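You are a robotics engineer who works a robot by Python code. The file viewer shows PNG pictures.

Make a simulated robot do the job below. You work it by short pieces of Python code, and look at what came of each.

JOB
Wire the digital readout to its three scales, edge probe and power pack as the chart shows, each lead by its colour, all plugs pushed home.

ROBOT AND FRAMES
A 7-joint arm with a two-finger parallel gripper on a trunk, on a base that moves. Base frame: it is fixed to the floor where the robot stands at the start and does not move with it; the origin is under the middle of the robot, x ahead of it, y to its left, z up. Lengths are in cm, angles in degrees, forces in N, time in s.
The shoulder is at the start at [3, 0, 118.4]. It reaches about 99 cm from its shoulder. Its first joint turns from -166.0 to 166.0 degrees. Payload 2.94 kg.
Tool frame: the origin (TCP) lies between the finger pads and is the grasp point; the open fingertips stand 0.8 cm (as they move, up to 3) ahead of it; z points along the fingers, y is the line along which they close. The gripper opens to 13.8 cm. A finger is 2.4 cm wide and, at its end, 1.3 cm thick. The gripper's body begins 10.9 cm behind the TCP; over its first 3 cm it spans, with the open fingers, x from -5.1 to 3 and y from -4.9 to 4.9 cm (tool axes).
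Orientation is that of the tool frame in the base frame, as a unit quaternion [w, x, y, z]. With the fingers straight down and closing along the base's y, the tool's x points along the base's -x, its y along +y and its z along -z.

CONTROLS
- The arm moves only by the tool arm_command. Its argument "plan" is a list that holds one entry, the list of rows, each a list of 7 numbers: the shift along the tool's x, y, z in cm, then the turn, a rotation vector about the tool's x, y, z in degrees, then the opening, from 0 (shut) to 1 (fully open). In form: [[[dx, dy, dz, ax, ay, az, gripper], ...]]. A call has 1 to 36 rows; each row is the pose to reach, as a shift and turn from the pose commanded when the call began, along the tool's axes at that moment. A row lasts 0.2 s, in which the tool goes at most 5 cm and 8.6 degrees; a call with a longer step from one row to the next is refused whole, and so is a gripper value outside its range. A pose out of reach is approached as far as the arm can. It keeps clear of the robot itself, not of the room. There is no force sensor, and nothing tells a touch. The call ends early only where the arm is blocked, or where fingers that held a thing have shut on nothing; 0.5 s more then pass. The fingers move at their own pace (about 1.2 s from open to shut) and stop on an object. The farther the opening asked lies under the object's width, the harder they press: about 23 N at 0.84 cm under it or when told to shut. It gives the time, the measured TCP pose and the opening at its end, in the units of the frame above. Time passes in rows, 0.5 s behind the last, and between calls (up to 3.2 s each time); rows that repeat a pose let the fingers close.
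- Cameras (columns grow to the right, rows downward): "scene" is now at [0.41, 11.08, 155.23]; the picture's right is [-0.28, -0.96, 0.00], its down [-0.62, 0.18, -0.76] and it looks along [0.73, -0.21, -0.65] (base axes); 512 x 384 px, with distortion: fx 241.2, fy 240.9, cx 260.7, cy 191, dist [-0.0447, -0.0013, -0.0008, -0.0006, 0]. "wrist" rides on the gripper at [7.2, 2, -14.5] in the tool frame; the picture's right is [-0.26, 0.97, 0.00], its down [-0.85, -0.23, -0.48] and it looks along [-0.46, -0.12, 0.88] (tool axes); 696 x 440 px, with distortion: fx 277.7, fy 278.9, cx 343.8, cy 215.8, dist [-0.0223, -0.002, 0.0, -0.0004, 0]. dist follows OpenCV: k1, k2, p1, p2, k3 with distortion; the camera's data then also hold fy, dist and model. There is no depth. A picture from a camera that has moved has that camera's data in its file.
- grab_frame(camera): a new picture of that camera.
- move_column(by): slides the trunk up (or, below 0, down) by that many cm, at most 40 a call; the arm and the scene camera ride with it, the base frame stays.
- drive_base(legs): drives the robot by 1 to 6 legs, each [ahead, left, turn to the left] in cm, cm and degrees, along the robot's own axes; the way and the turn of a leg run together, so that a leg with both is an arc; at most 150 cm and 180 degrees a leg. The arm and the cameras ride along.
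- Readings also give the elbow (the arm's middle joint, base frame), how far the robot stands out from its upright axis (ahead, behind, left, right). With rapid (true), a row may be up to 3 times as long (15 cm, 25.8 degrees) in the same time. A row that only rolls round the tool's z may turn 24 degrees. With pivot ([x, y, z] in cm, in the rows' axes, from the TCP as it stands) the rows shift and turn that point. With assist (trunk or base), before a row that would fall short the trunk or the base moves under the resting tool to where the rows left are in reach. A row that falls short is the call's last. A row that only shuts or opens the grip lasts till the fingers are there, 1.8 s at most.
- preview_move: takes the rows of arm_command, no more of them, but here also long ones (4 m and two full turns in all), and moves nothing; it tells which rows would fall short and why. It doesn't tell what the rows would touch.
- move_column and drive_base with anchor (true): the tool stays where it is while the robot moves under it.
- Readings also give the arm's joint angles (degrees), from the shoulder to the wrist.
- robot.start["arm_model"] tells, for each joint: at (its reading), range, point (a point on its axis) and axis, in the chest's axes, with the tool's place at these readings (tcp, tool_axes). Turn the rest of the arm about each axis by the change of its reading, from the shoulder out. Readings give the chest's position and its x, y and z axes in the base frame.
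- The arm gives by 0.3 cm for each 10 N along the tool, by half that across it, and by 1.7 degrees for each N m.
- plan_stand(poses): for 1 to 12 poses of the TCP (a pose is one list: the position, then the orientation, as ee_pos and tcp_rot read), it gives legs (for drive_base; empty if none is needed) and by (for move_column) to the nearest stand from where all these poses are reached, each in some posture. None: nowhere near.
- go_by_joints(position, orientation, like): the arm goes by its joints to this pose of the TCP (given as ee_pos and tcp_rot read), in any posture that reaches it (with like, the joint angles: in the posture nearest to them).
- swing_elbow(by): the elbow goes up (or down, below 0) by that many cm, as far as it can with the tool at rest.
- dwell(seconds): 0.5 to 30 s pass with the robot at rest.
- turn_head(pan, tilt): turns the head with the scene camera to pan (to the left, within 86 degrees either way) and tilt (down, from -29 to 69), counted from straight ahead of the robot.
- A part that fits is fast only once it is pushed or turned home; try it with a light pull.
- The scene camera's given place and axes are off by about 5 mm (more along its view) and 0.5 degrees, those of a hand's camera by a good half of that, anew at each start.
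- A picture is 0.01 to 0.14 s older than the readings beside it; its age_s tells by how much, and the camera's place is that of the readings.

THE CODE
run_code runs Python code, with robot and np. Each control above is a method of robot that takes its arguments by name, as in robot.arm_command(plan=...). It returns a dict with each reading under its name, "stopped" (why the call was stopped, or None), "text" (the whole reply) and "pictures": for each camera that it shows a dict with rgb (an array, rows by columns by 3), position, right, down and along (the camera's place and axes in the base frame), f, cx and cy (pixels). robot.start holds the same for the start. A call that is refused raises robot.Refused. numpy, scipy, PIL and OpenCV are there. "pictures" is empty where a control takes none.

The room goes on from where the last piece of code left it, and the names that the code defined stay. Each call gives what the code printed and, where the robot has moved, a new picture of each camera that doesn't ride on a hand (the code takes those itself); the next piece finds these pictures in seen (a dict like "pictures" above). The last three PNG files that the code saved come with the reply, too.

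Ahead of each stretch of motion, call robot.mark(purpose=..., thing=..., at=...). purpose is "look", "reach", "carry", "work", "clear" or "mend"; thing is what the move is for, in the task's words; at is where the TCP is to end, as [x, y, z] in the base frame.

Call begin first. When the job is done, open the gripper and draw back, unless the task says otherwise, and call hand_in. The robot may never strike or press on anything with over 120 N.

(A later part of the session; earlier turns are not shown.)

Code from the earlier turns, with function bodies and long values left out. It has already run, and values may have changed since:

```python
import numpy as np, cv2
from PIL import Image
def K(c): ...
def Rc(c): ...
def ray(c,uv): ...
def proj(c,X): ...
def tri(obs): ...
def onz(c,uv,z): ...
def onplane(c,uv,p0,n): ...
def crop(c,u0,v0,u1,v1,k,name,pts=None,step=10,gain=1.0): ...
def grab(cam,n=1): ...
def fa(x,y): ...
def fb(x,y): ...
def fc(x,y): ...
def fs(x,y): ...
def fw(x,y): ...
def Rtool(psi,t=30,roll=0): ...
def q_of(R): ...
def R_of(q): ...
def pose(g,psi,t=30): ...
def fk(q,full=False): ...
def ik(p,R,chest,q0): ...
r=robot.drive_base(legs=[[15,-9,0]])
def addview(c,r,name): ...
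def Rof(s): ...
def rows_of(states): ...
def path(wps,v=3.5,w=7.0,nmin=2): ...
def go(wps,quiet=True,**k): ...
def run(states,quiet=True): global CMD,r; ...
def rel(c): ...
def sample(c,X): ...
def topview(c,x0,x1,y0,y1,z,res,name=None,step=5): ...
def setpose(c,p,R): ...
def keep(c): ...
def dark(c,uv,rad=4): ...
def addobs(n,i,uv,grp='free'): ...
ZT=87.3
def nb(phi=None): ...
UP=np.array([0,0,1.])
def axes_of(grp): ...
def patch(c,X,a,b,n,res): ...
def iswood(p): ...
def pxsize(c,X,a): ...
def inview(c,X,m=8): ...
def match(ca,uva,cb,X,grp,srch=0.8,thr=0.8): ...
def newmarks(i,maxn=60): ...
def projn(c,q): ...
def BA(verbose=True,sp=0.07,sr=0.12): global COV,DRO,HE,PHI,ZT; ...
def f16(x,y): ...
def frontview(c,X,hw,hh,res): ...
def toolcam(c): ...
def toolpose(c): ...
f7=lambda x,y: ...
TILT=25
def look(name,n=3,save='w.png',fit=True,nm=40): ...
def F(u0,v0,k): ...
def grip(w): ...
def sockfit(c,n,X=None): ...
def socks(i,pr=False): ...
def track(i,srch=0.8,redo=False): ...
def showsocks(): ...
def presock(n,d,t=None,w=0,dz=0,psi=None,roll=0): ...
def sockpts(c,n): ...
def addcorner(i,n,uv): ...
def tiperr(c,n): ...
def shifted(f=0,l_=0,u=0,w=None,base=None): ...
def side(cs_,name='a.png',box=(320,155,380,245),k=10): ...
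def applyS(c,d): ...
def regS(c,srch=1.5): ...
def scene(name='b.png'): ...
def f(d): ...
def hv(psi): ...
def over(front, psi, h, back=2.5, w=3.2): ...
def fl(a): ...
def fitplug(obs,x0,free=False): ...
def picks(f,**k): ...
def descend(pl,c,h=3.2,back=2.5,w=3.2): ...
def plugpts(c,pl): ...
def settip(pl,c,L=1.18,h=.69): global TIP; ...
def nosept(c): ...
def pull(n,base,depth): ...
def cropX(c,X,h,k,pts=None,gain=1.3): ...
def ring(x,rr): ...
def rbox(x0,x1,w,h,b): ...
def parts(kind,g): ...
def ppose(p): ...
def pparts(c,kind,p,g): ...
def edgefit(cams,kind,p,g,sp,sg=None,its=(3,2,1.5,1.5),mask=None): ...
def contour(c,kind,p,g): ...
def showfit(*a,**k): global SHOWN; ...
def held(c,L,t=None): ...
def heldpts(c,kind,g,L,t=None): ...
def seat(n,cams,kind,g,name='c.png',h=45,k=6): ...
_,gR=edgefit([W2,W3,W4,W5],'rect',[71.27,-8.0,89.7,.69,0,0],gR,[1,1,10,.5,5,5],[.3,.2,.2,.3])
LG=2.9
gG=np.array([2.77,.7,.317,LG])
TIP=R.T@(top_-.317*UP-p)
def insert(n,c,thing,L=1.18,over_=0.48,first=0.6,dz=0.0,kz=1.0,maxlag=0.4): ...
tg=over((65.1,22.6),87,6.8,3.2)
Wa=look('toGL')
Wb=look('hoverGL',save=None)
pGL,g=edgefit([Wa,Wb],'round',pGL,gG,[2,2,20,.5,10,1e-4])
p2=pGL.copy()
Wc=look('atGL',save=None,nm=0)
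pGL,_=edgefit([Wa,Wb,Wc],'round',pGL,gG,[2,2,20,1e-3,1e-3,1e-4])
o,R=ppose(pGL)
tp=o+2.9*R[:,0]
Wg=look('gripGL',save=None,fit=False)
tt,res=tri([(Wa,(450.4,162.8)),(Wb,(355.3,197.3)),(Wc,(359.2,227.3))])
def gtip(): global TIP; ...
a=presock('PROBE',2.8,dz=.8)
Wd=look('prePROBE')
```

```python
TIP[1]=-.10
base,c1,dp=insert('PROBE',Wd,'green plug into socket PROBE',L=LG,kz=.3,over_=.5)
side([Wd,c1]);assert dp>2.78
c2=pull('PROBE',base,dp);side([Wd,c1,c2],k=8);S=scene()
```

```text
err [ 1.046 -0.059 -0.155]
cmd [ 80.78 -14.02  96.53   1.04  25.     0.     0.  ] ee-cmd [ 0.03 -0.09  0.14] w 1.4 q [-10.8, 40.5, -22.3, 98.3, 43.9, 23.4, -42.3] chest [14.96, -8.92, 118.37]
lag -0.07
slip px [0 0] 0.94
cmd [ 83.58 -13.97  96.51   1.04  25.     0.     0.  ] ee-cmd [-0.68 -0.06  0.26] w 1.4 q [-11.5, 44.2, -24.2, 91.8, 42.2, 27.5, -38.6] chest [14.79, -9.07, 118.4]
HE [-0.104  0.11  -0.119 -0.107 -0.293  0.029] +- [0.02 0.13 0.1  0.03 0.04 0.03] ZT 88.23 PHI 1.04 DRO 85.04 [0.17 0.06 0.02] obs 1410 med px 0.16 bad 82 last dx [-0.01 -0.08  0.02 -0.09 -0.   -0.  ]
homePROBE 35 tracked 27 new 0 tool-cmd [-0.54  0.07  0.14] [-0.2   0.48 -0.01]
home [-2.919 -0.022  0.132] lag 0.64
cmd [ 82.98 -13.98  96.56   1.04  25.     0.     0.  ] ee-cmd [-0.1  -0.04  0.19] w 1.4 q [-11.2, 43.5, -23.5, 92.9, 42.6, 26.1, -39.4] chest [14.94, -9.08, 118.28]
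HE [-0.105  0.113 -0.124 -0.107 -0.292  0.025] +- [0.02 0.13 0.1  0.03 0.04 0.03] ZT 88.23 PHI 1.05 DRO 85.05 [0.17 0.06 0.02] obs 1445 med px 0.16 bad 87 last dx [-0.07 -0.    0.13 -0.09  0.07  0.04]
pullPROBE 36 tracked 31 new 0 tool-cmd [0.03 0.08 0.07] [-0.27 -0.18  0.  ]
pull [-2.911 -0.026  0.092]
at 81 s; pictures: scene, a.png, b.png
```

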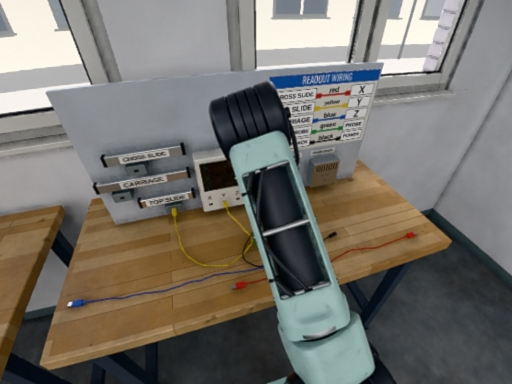

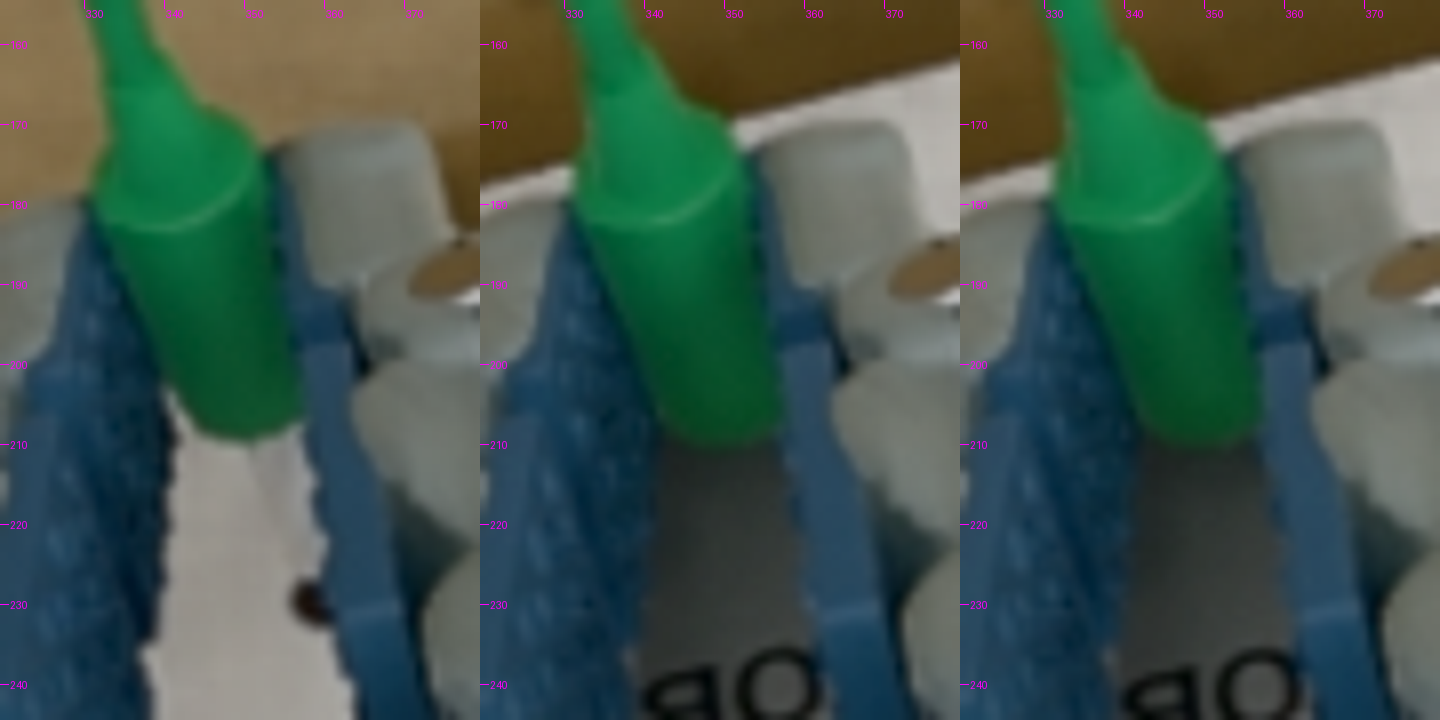

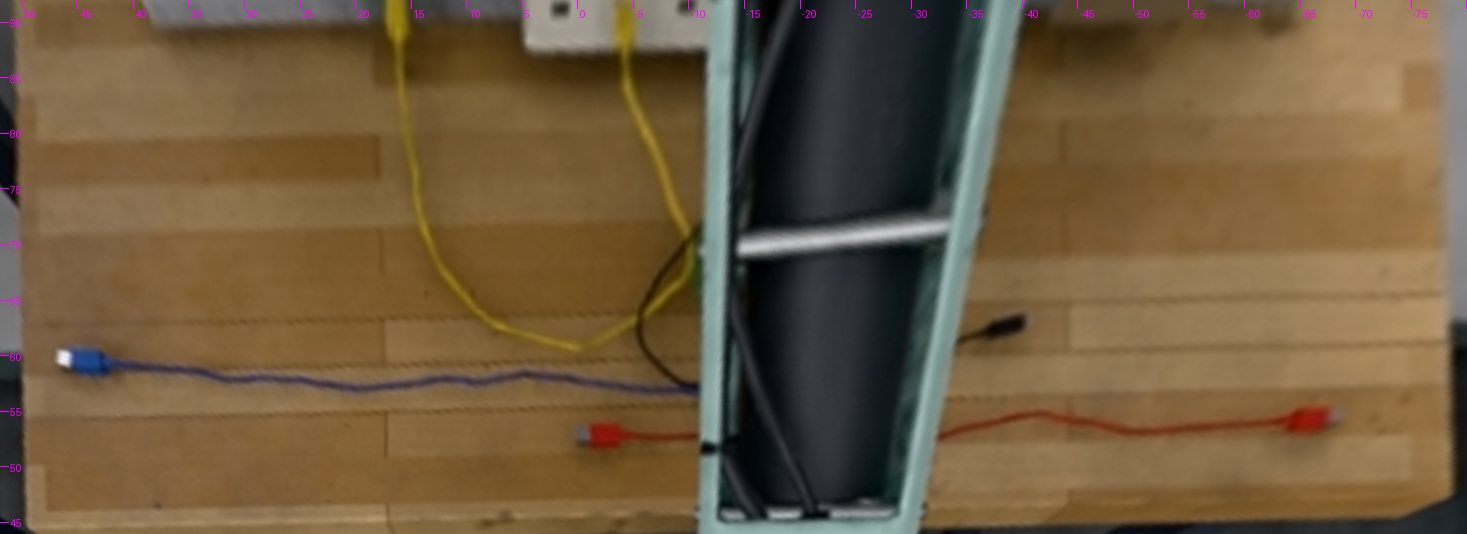

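```python
robot.mark(purpose='clear',thing='green plug in socket PROBE',at=fl(shifted(-2,0,3.5)))
grip(3.0)
robot.mark(purpose='reach',thing='blue lead, right plug',at=[56.6,-18.3,91.4])
go([shifted(-1.8,0,3.4),[73,-14.5,103,-20,TILT,0,3.0],[62,-16,101,-55,TILT,0,3.0]]);Wa=look('toBluR');topview(Wa,45,90,-50,0,ZT+.7,0.045,'a.png');S=scene()
```

```text
cmd [ 82.98 -13.98  96.56   1.04  25.     0.     3.  ] ee-cmd [-0.11  0.1   0.21] w 3.01 q [-11.3, 43.3, -23.6, 93.1, 42.6, 26.1, -39.4] chest [14.9, -8.96, 118.28]
cmd [ 62. -16. 101. -55.  25.   0.   3.] ee-cmd [0.   0.02 0.17] w 3.01 q [-61.7, 38.3, -71.0, 126.1, 35.5, 27.9, 25.4] chest [14.91, -8.96, 118.29]
HE [-0.1    0.107 -0.115 -0.106 -0.292  0.025] +- [0.02 0.13 0.1  0.03 0.04 0.03] ZT 88.22 PHI 1.03 DRO 85.05 [0.17 0.06 0.02] obs 1496 med px 0.16 bad 94 last dx [ 0.06 -0.07  0.05 -0.   -0.06  0.01]
toBluR 37 tracked 46 new 10 tool-cmd [0.08 0.07 0.09] [ 0.14  0.04 -0.06]
at 85 s; pictures: scene, w.png, a.png, b.png
```

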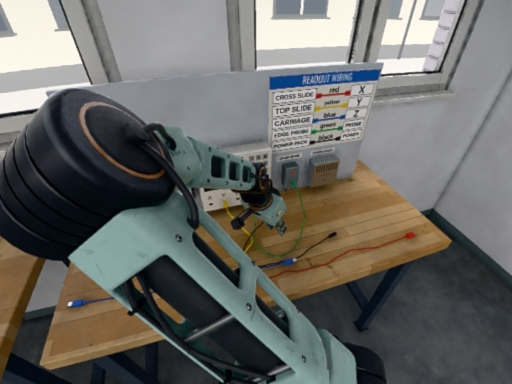

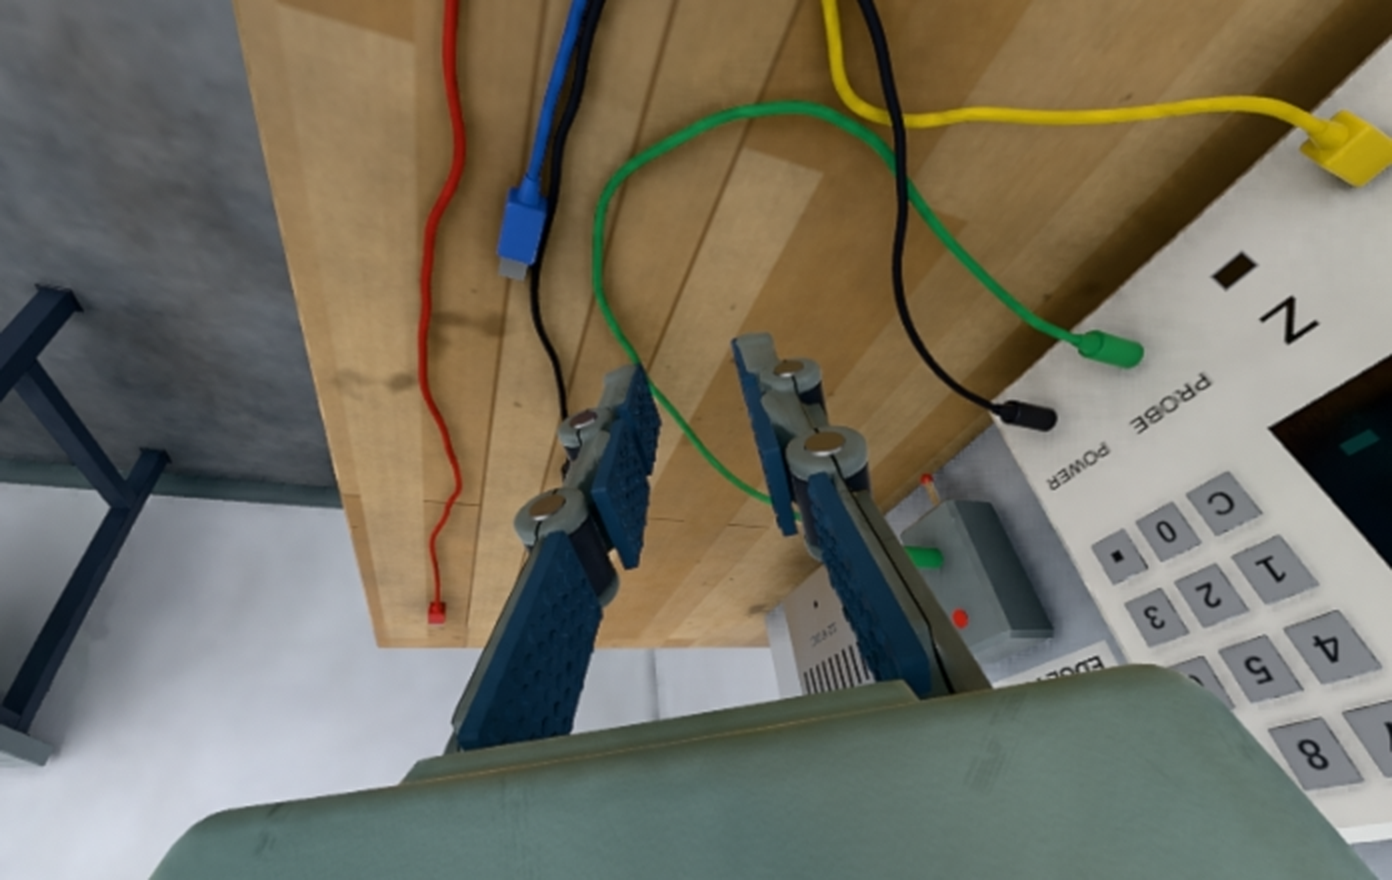

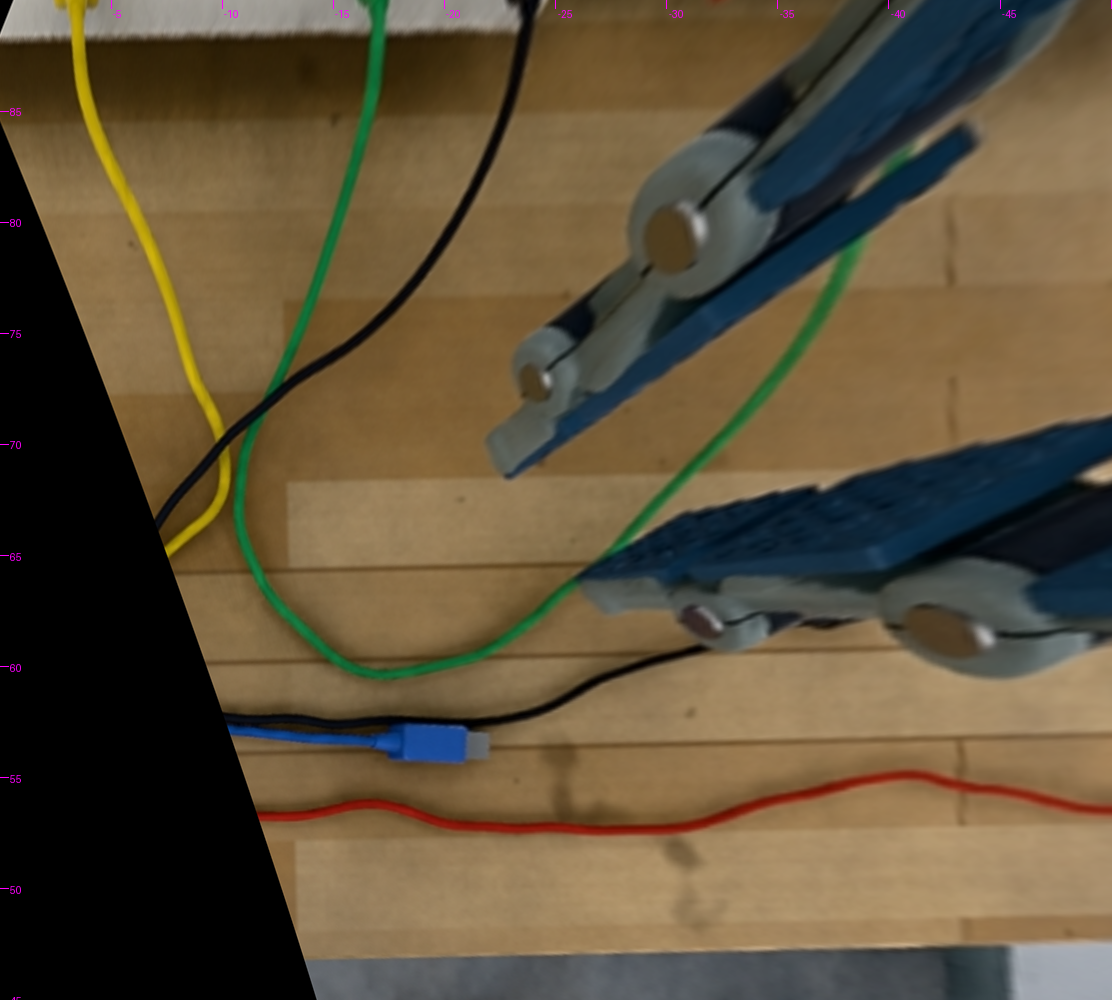

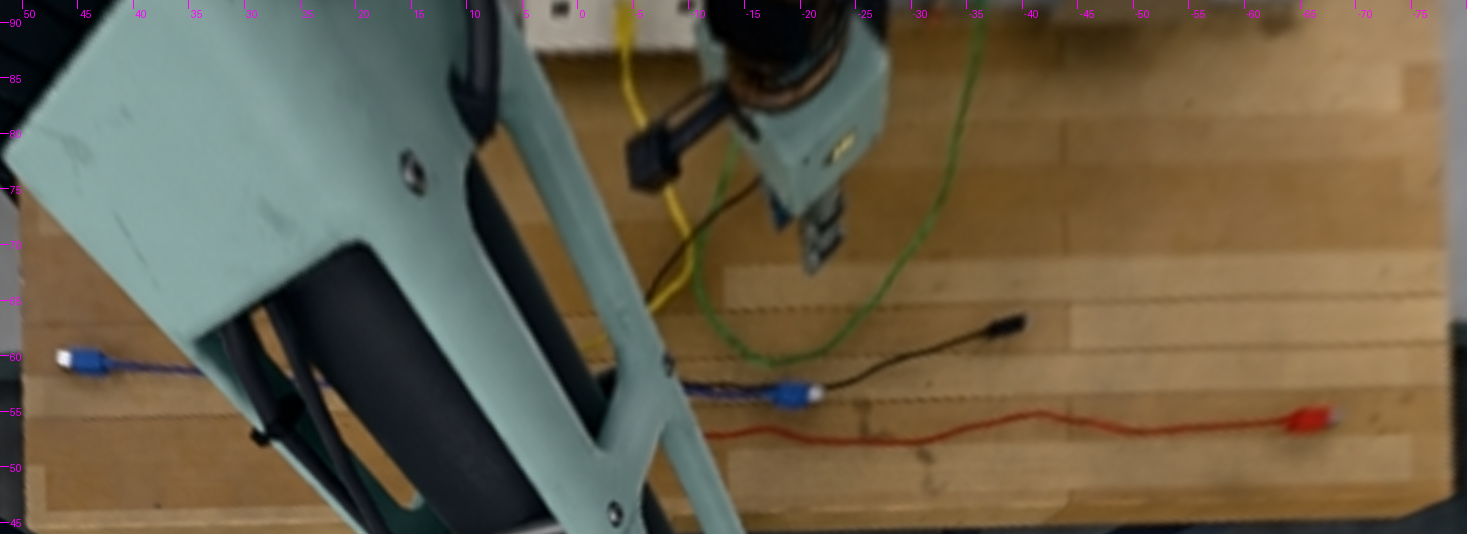

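```python
seat('PROBE',[Wa],'round',gG,'c.png',30,9)
pl,_=edgefit([Wa],'rect',[56.5,-20.65,-91.5,.69,0,0],gR,[2,2,20,.05,1,1],its=(5,3,2,1.5))
go([over(pl[:2],pl[2],7.0,3.2,3.0)]);Wb=look('hoverBluR',save=None);print(r['elbow'])
pl,_=edgefit([Wa,Wb],'rect',pl,gR,[2,2,20,.5,10,10]);showfit([Wa,Wb],'rect',pl,gR,'a.png',38,9)
```

```text
fit [85.37, -13.97, 0.6, 6.19, -0.34, -0.0] [2.77  0.7   0.317 0.02 ] med px 0.26949999999999996
PROBE gap -0.049
fit [56.5, -20.52, -92.9, 0.69, 0.12, -0.4] [2.72  0.803 0.647 1.166] med px 0.11549999999999999
cmd [ 56.66 -17.33  95.22 -92.9   25.     0.     3.  ] ee-cmd [0.02 0.03 0.18] w 3.01 q [-60.6, 57.0, -72.0, 123.6, 43.9, 42.3, 57.3] chest [14.92, -8.95, 118.29]
HE [-0.1    0.102 -0.108 -0.106 -0.298  0.023] +- [0.02 0.13 0.1  0.03 0.04 0.03] ZT 88.21 PHI 1.03 DRO 85.05 [0.17 0.06 0.02] obs 1526 med px 0.16 bad 95 last dx [-0.02 -0.04 -0.04  0.03  0.1  -0.02]
hoverBluR 38 tracked 26 new 7 tool-cmd [ 0.09 -0.01  0.12] [-0.12  0.32 -0.11]
[35.5, 16.06, 137.0]
fit [56.49, -20.51, -92.99, 0.7, 1.0, -0.32] [2.72  0.803 0.647 1.166] med px 0.119
at 87 s; pictures: scene, c.png, a.png
```

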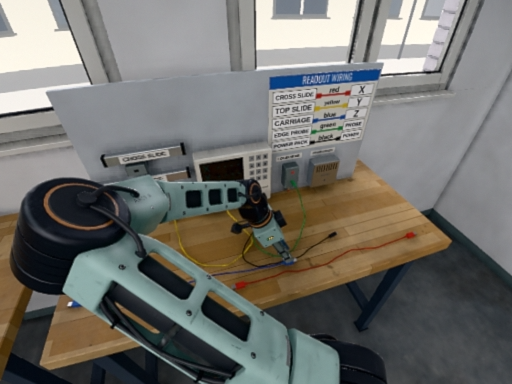

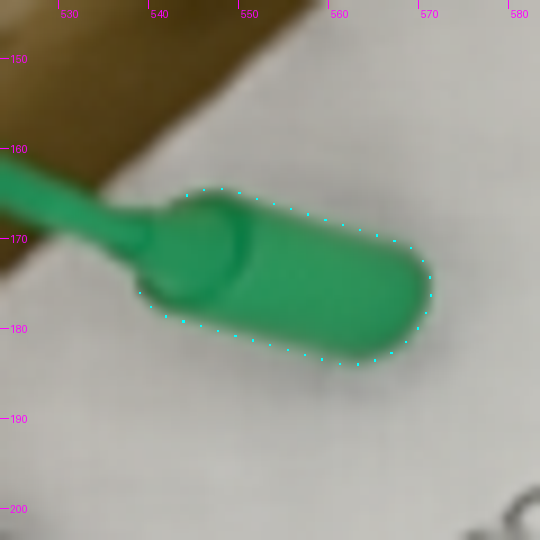

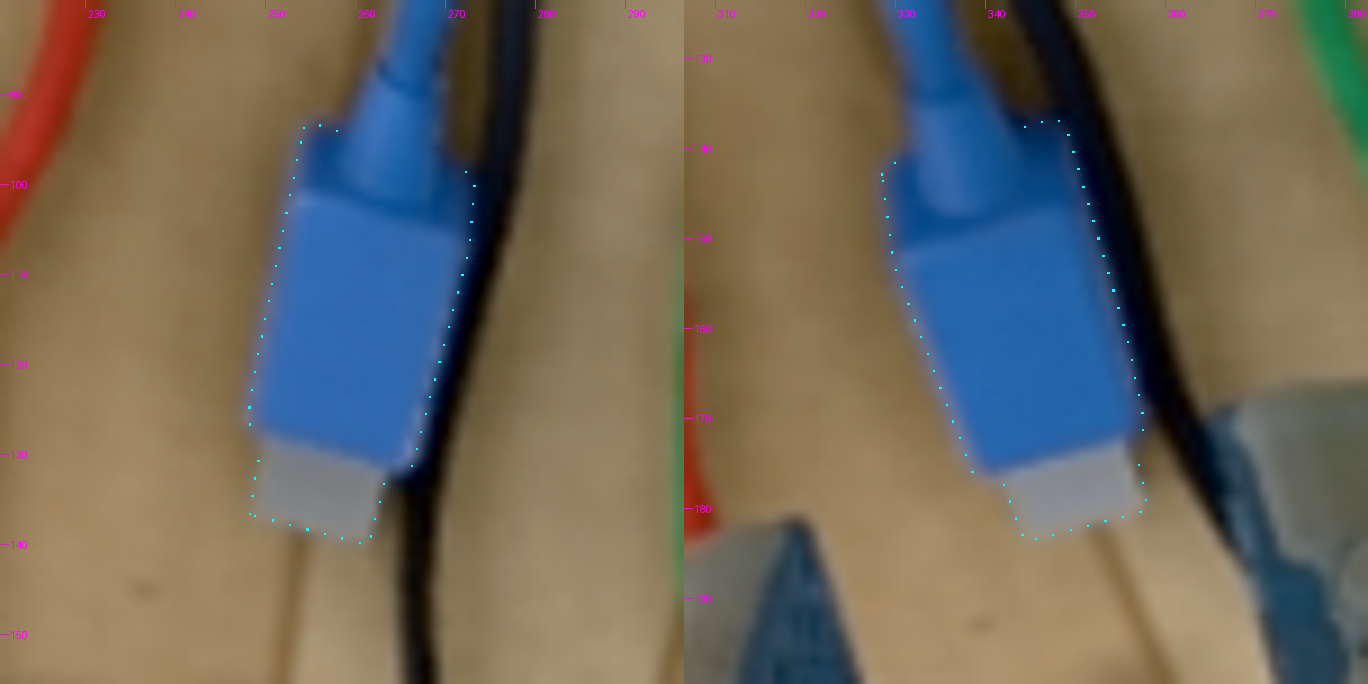

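```python
descend(pl,Wb,h=3.38,back=2.5,w=3.0);Wc=look('atBluR',save=None,nm=0)
pl,_=edgefit([Wa,Wb,Wc],'rect',pl,gR,[2,2,20,.5,10,10])
grip(0);Wg=look('gripBluR',save=None,fit=False)
side([Wc,Wg],'a.png',box=(315,140,380,235),k=11)
```

```text
cmd [ 56.53 -18.01  91.48 -92.99  25.     0.     3.  ] ee-cmd [-0.03 -0.01  0.11] w 3.01 q [-56.9, 59.7, -66.4, 123.9, 49.1, 37.7, 54.8] chest [15.04, -9.03, 118.43]
HE [-0.099  0.097 -0.107 -0.106 -0.296  0.023] +- [0.02 0.13 0.1  0.03 0.04 0.03] ZT 88.21 PHI 1.03 DRO 85.05 [0.17 0.06 0.02] obs 1556 med px 0.17 bad 96 last dx [ 0.04 -0.01 -0.02  0.   -0.06 -0.01]
atBluR 39 tracked 28 new 0 tool-cmd [ 0.14 -0.02  0.1 ] [-0.17  0.15  0.01]
fit [56.48, -20.54, -93.09, 0.66, 0.6, -0.92] [2.72  0.803 0.647 1.166] med px 0.11549999999999999
cmd [ 56.53 -18.01  91.48 -92.99  25.     0.     0.  ] ee-cmd [ 0.16 -0.01  0.13] w 1.61 q [-56.9, 59.7, -66.4, 124.0, 49.1, 37.6, 54.8] chest [15.03, -9.03, 118.42]
at 89 s; pictures: scene, a.png
```

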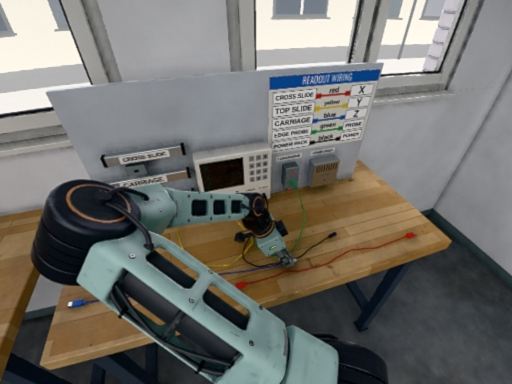

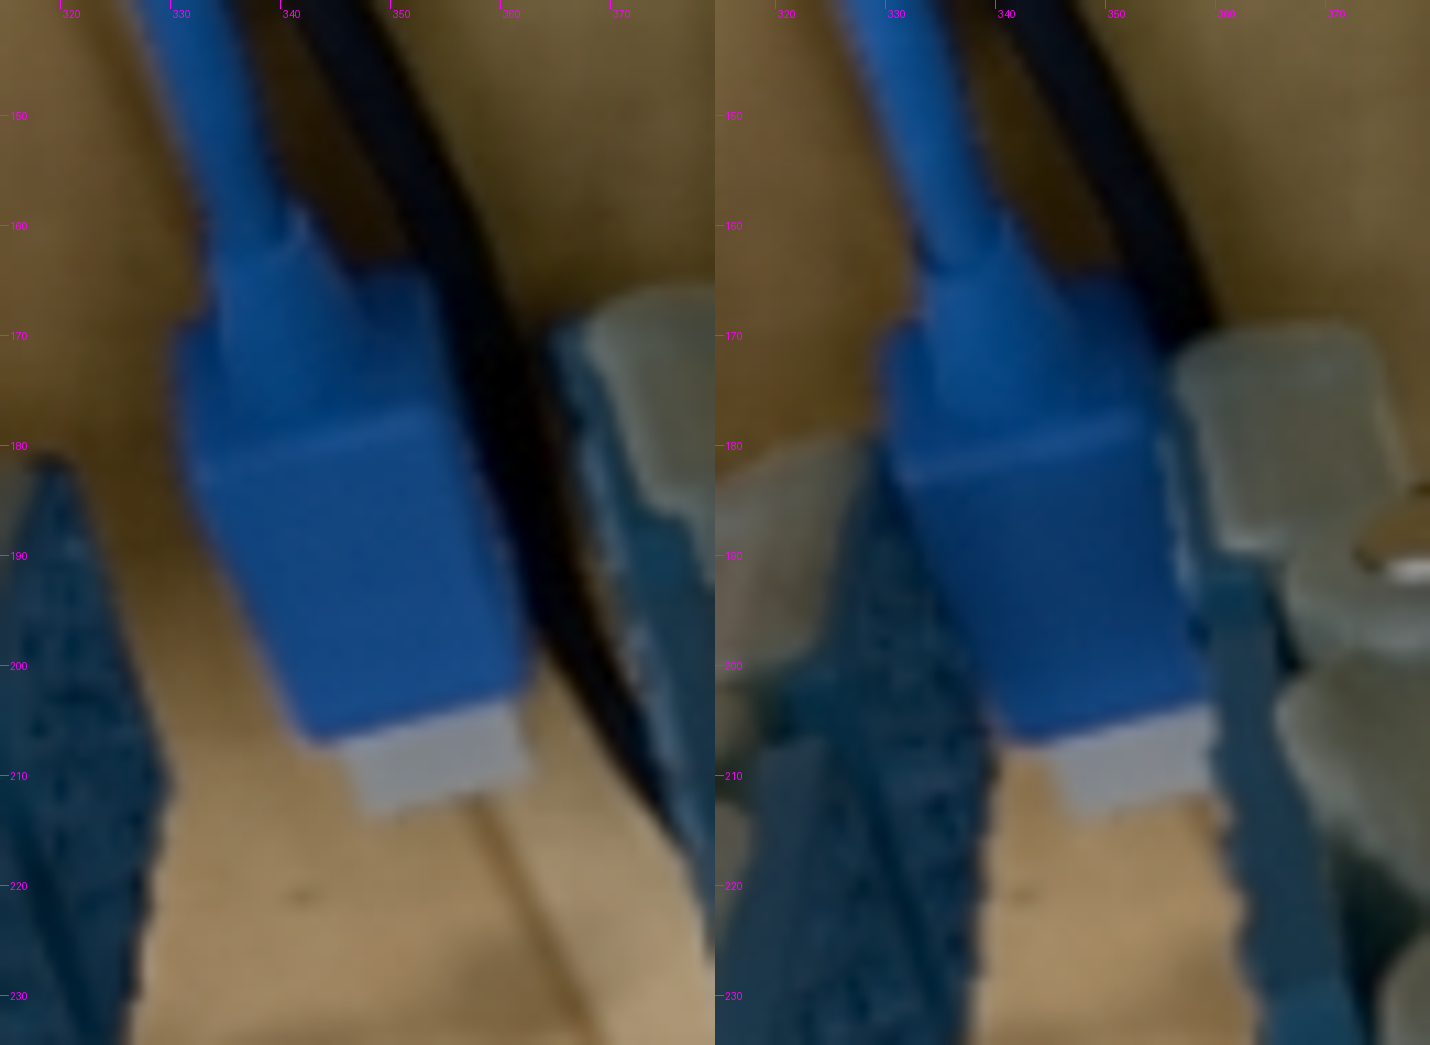

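```python
def rtip(uv,h=.69):
    global TIP
    p,R=toolpose(Wc);TIP=R.T@(onz(Wc,uv,ZT+h+.41)-.41*UP-p)+[0,.6,0];print('TIP',TIP.round(3))
NUV=F(315,140,11)(1078-715,823);rtip(NUV)
OFF=np.array([-.05,.07,.08])
robot.mark(purpose='carry',thing='blue lead to socket Z',at=fl(presock('Z',-1.18)))
a=presock('Z',2.6,dz=1.0);a[3]=-1
go([[56.8,-17.5,96.5,-88,TILT,0,0],[64,-13,102,-48,TILT,0,0],[74,-9.5,101.5,-10,TILT,0,0],a,presock('Z',1.0)])
Wd=look('preZ');rtip(NUV);print(tiperr(Wd,'Z').round(3))
crop(Wd,320,180,380,250,16,'a.png',pts=np.r_[sockpts(Wd,'Z'),nosept(Wd)],gain=1.3);S=scene()
```

```text
TIP [-2.18  -0.069  3.984]
cmd [80.61 -8.87 97.02  1.03 25.    0.    0.  ] ee-cmd [ 0.   -0.02  0.23] w 1.61 q [-17.6, 39.7, -24.0, 99.2, 41.3, 22.9, -34.5] chest [15.03, -9.09, 118.35]
HE [-0.099  0.1   -0.11  -0.11  -0.295  0.021] +- [0.02 0.13 0.1  0.03 0.04 0.03] ZT 88.21 PHI 1.03 DRO 85.05 [0.17 0.06 0.02] obs 1600 med px 0.17 bad 105 last dx [-0.03 -0.09  0.06 -0.04 -0.06 -0.01]
preZ 40 tracked 43 new 1 tool-cmd [-0.07  0.06  0.15] [ 0.24 -0.22  0.01]
TIP [-2.183 -0.07   3.979]
[ 1.015e+00  1.000e-03 -8.800e-02]
at 92 s; pictures: scene, w.png, a.png, b.png
```

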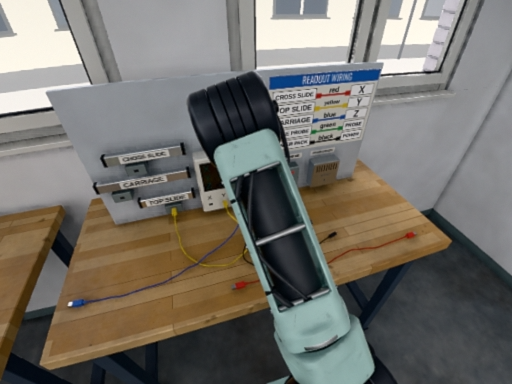

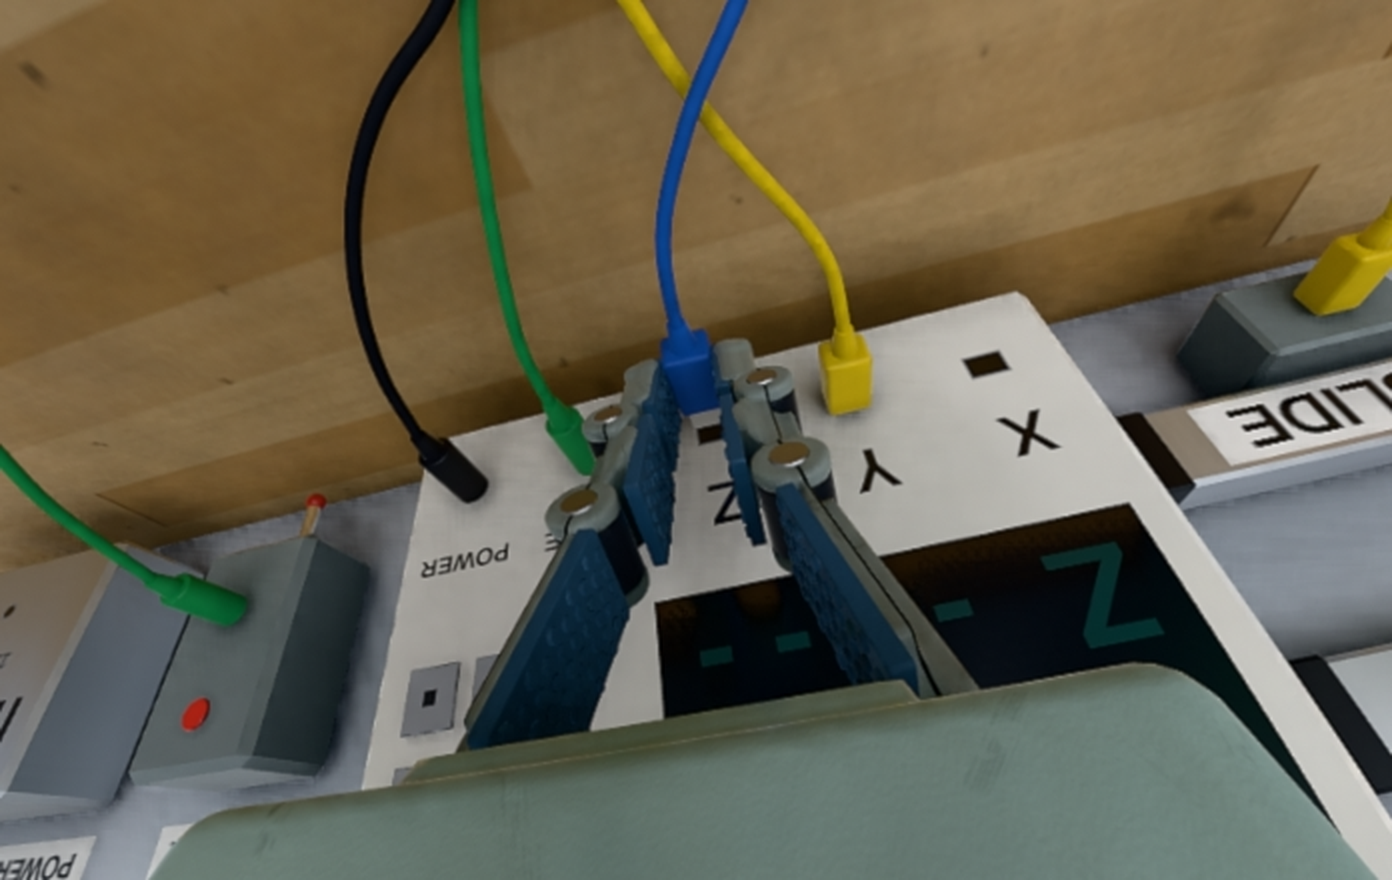

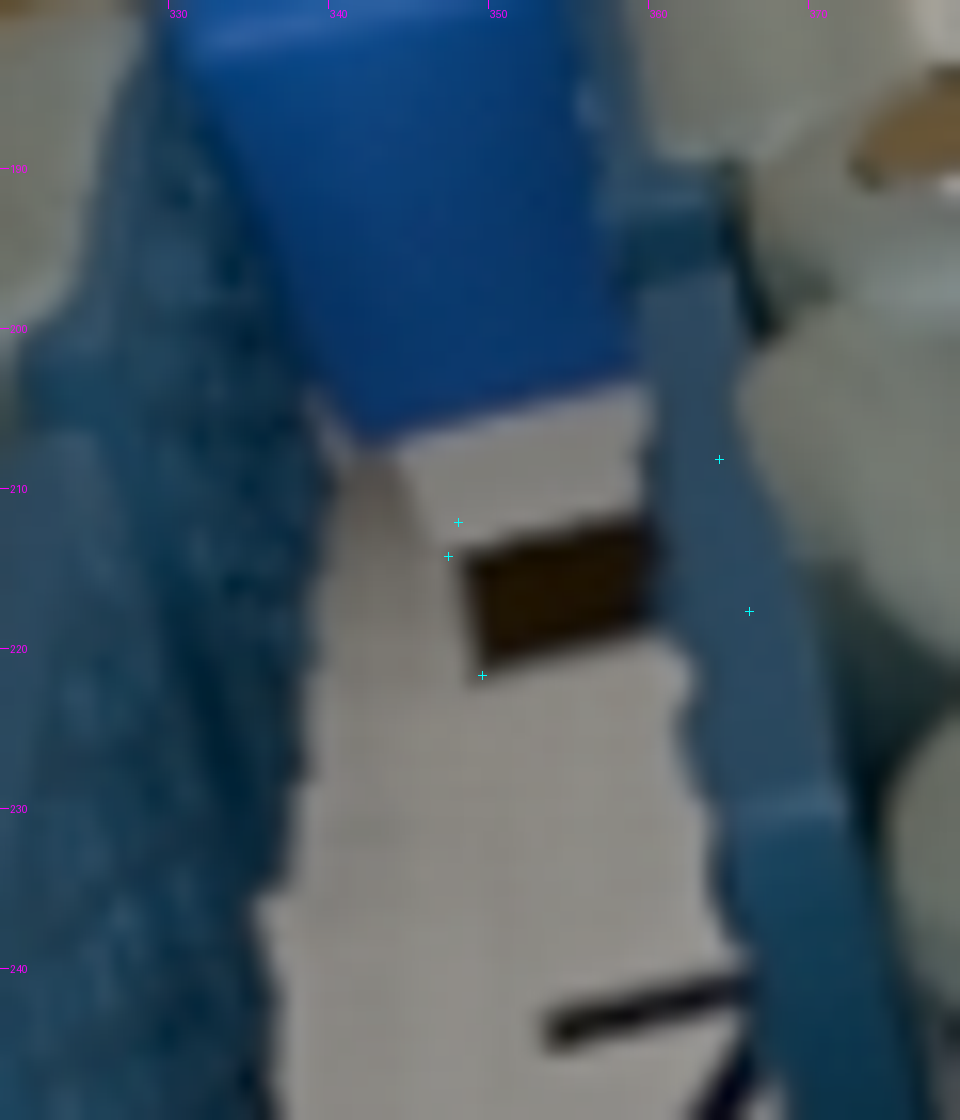

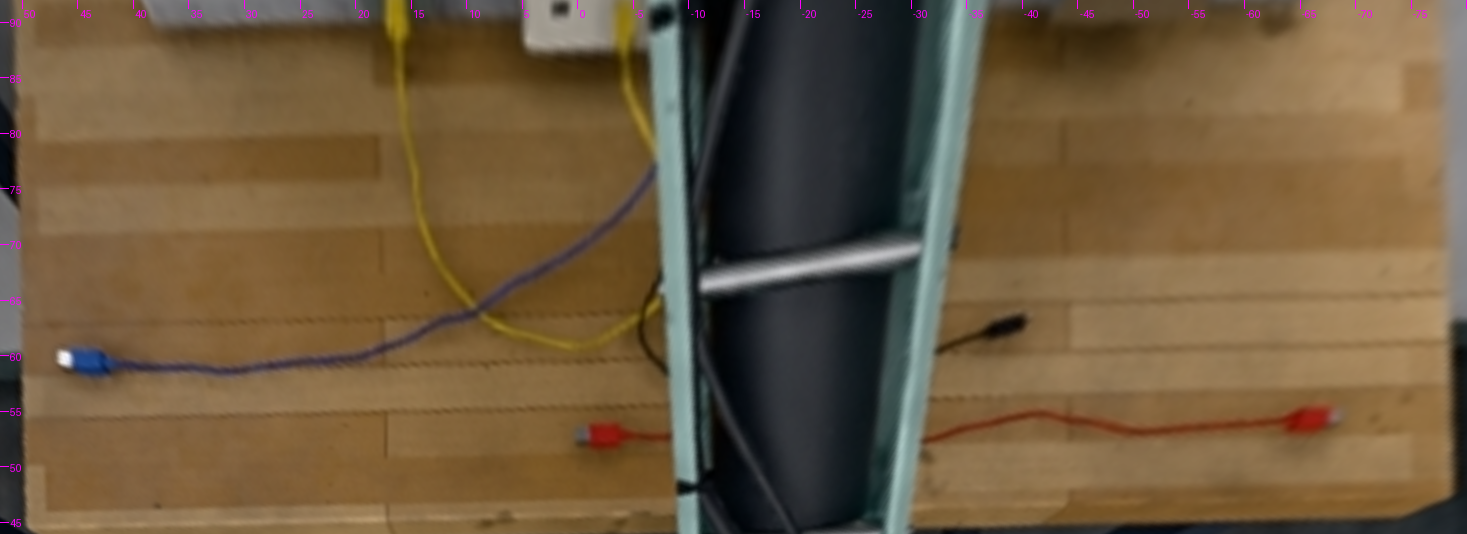

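```python
base,c1,dp=insert('Z',Wd,'blue plug into socket Z',maxlag=.45)
side([Wd,c1]);assert dp>1.08
c2=pull('Z',base,dp);side([Wd,c1,c2],k=8);S=scene();topview(S,50,70,25,55,ZT+.7,0.03,'c.png',2);
```

```text
err [ 1.015e+00  1.000e-03 -8.800e-02]
cmd [82.22 -8.84 96.9   1.03 25.    0.    0.  ] ee-cmd [-0.12  0.08  0.27] w 1.61 q [-17.7, 41.9, -24.8, 95.4, 40.7, 25.0, -32.8] chest [15.03, -9.09, 118.35]
lag 0.12
slip px [0 0] 0.98
cmd [83.28 -8.82 96.81  1.03 25.    0.    0.  ] ee-cmd [-0.54 -0.04  0.38] w 1.61 q [-17.6, 43.2, -25.2, 93.1, 40.2, 26.5, -31.8] chest [14.73, -9.09, 118.28]
HE [-0.099  0.097 -0.11  -0.106 -0.303  0.025] +- [0.02 0.13 0.1  0.03 0.04 0.03] ZT 88.21 PHI 1.03 DRO 85.05 [0.17 0.06 0.02] obs 1643 med px 0.17 bad 107 last dx [-0.16  0.08 -0.    0.01  0.13 -0.15]
homeZ 41 tracked 41 new 0 tool-cmd [-0.55  0.11  0.27] [ 0.28  0.5  -0.04]
home [-1.147 -0.057  0.047] lag 0.55
cmd [82.65 -8.83 96.95  1.03 25.    0.    0.  ] ee-cmd [ 0.07 -0.03  0.22] w 1.61 q [-17.5, 42.7, -24.9, 94.0, 40.4, 25.6, -32.3] chest [15.03, -9.16, 118.31]
HE [-0.097  0.1   -0.113 -0.103 -0.305  0.027] +- [0.02 0.13 0.1  0.03 0.04 0.03] ZT 88.22 PHI 1.03 DRO 85.05 [0.17 0.06 0.02] obs 1687 med px 0.18 bad 111 last dx [-0.02  0.06 -0.11  0.04  0.05 -0.06]
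pullZ 42 tracked 43 new 0 tool-cmd [0.06 0.11 0.11] [ 0.27  0.09 -0.03]
pull [-1.144 -0.046  0.044]
at 95 s; pictures: scene, a.png, b.png, c.png
```

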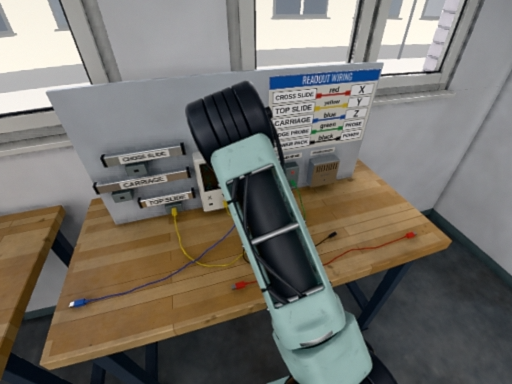

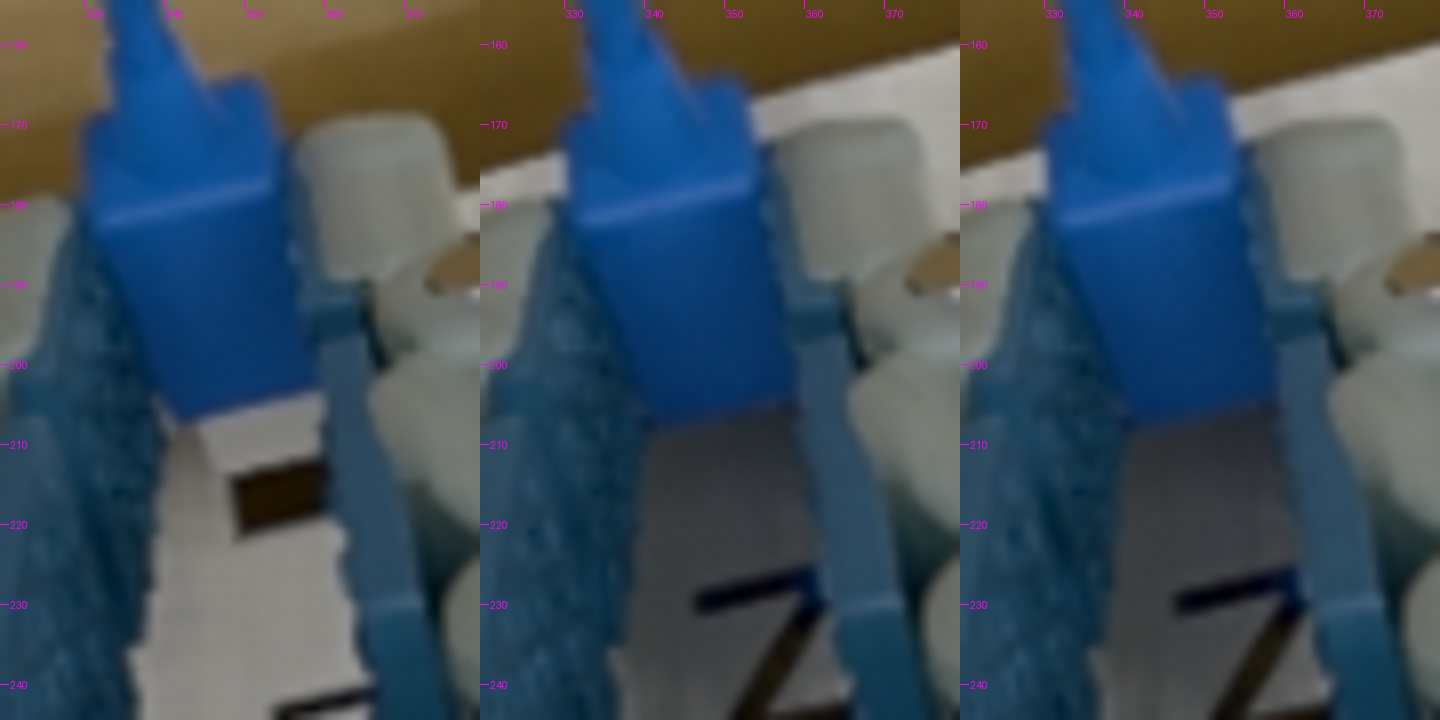

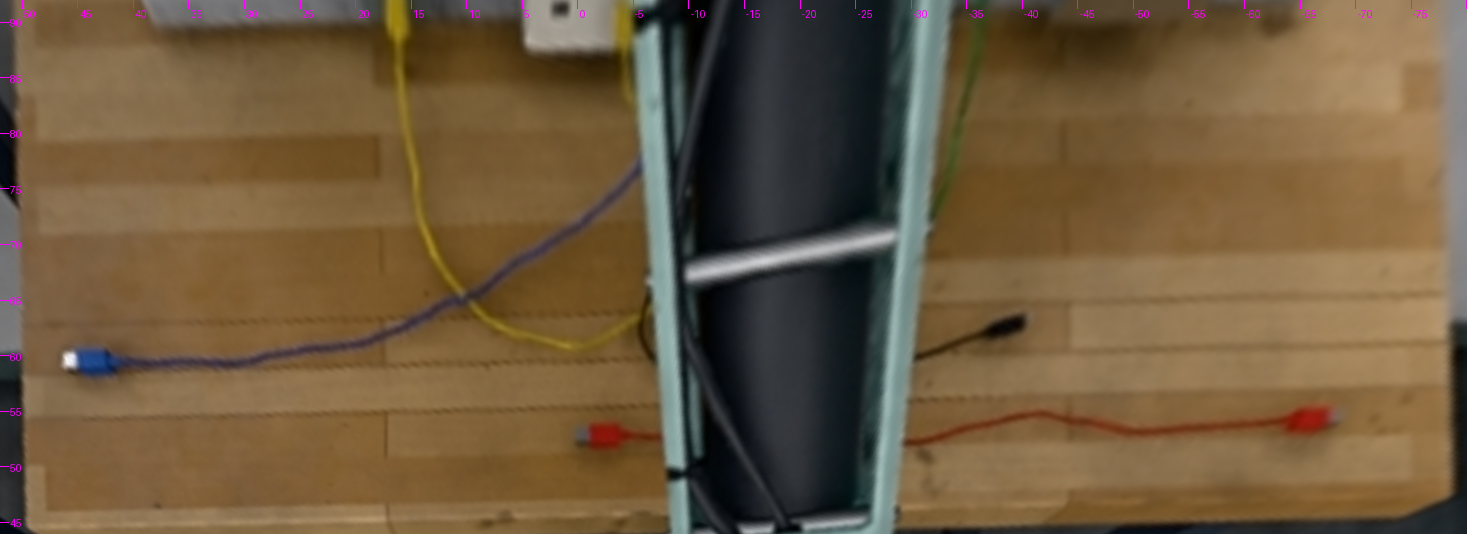

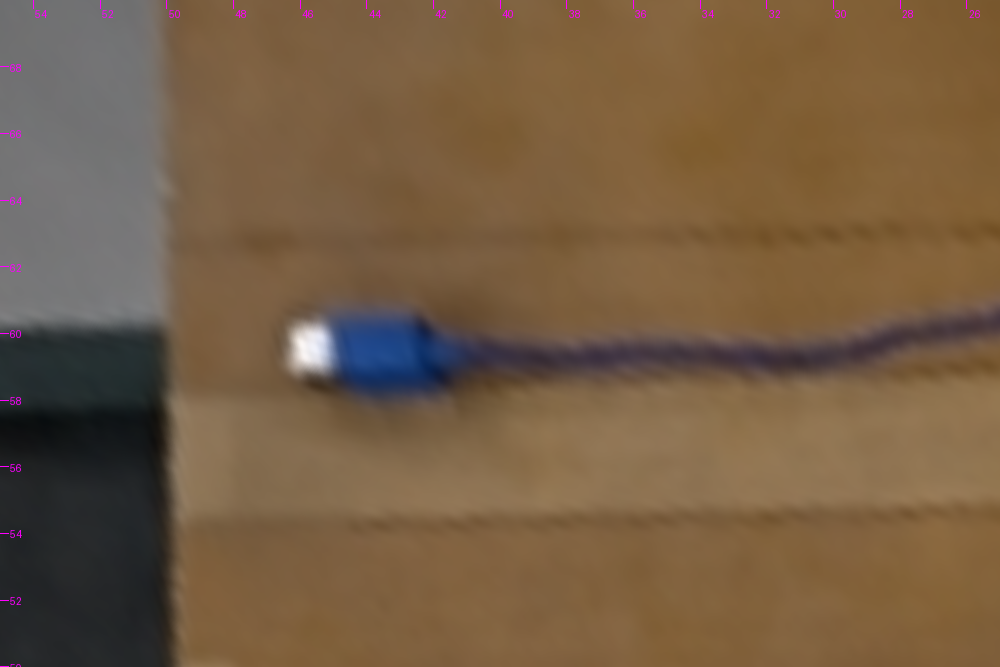

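```python
robot.mark(purpose='clear',thing='blue plug in socket Z',at=fl(shifted(-2,0,3.5)))
grip(3.0)
tg=over((59.4,44.8),88,7.0,3.2,3.0)
robot.mark(purpose='reach',thing='blue lead, other plug',at=fl(tg))
go([shifted(-1.8,0,3.4),[74,4,103.5,18,TILT,0,3.0],[63,32,100.5,58,TILT,0,3.0]]);Wa=look('toBluL',nm=80)
pl,_=edgefit([Wa],'rect',[59.4,44.8,88,.69,0,0],gR,[2,2,20,.05,1,1],its=(5,3,2,1.5))
assert np.hypot(pl[0]-59.4,pl[1]-44.8)<.8
go([over(pl[:2],pl[2],7.0,3.2,3.0)]);Wb=look('hoverBluL',save=None,nm=80)
pl,_=edgefit([Wa,Wb],'rect',pl,gR,[2,2,20,.5,10,10]);showfit([Wa,Wb],'rect',pl,gR,'a.png',38,9)
```

```text
cmd [82.65 -8.83 96.95  1.03 25.    0.    3.  ] ee-cmd [ 0.06 -0.01  0.22] w 2.99 q [-18.2, 42.9, -25.5, 93.8, 39.9, 25.8, -31.6] chest [15.02, -9.15, 118.32]
cmd [ 63.   32.  100.5  58.   25.    0.    3. ] ee-cmd [ 0.07 -0.04  0.17] w 2.99 q [-45.7, 32.6, -8.9, 101.1, 30.0, 25.4, -43.5] chest [15.02, -9.16, 118.3]
HE [-0.097  0.103 -0.115 -0.102 -0.31   0.026] +- [0.02 0.13 0.1  0.02 0.04 0.03] ZT 88.22 PHI 1.03 DRO 85.05 [0.17 0.06 0.02] obs 1711 med px 0.17 bad 113 last dx [-0.01 -0.02  0.08 -0.09 -0.06 -0.01]
toBluL 43 tracked 22 new 6 tool-cmd [-0.17  0.09  0.2 ] [-0.01 -0.23 -0.31]
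fit [59.45, 44.84, 92.25, 0.69, 0.26, -0.15] [2.72  0.803 0.647 1.166] med px 0.24149999999999996
cmd [59.57 41.64 95.22 92.25 25.    0.    3.  ] ee-cmd [-0.07 -0.01  0.24] w 2.99 q [-38.6, 47.4, 6.5, 83.4, 24.8, 35.4, -68.6] chest [15.01, -9.16, 118.3]
HE [-0.096  0.099 -0.114 -0.105 -0.312  0.031] +- [0.02 0.13 0.1  0.02 0.04 0.03] ZT 88.21 PHI 1.02 DRO 85.05 [0.17 0.06 0.02] obs 1716 med px 0.17 bad 112 last dx [-0.02 -0.01 -0.01 -0.01  0.04 -0.06]
hoverBluL 44 tracked 5 new 11 tool-cmd [-0.23 -0.05  0.23] [0.02 0.03 0.02]
fit [59.38, 44.5, 91.05, 1.06, 2.53, -1.01] [2.72  0.803 0.647 1.166] med px 0.22399999999999998
at 101 s; pictures: scene, w.png, a.png
```

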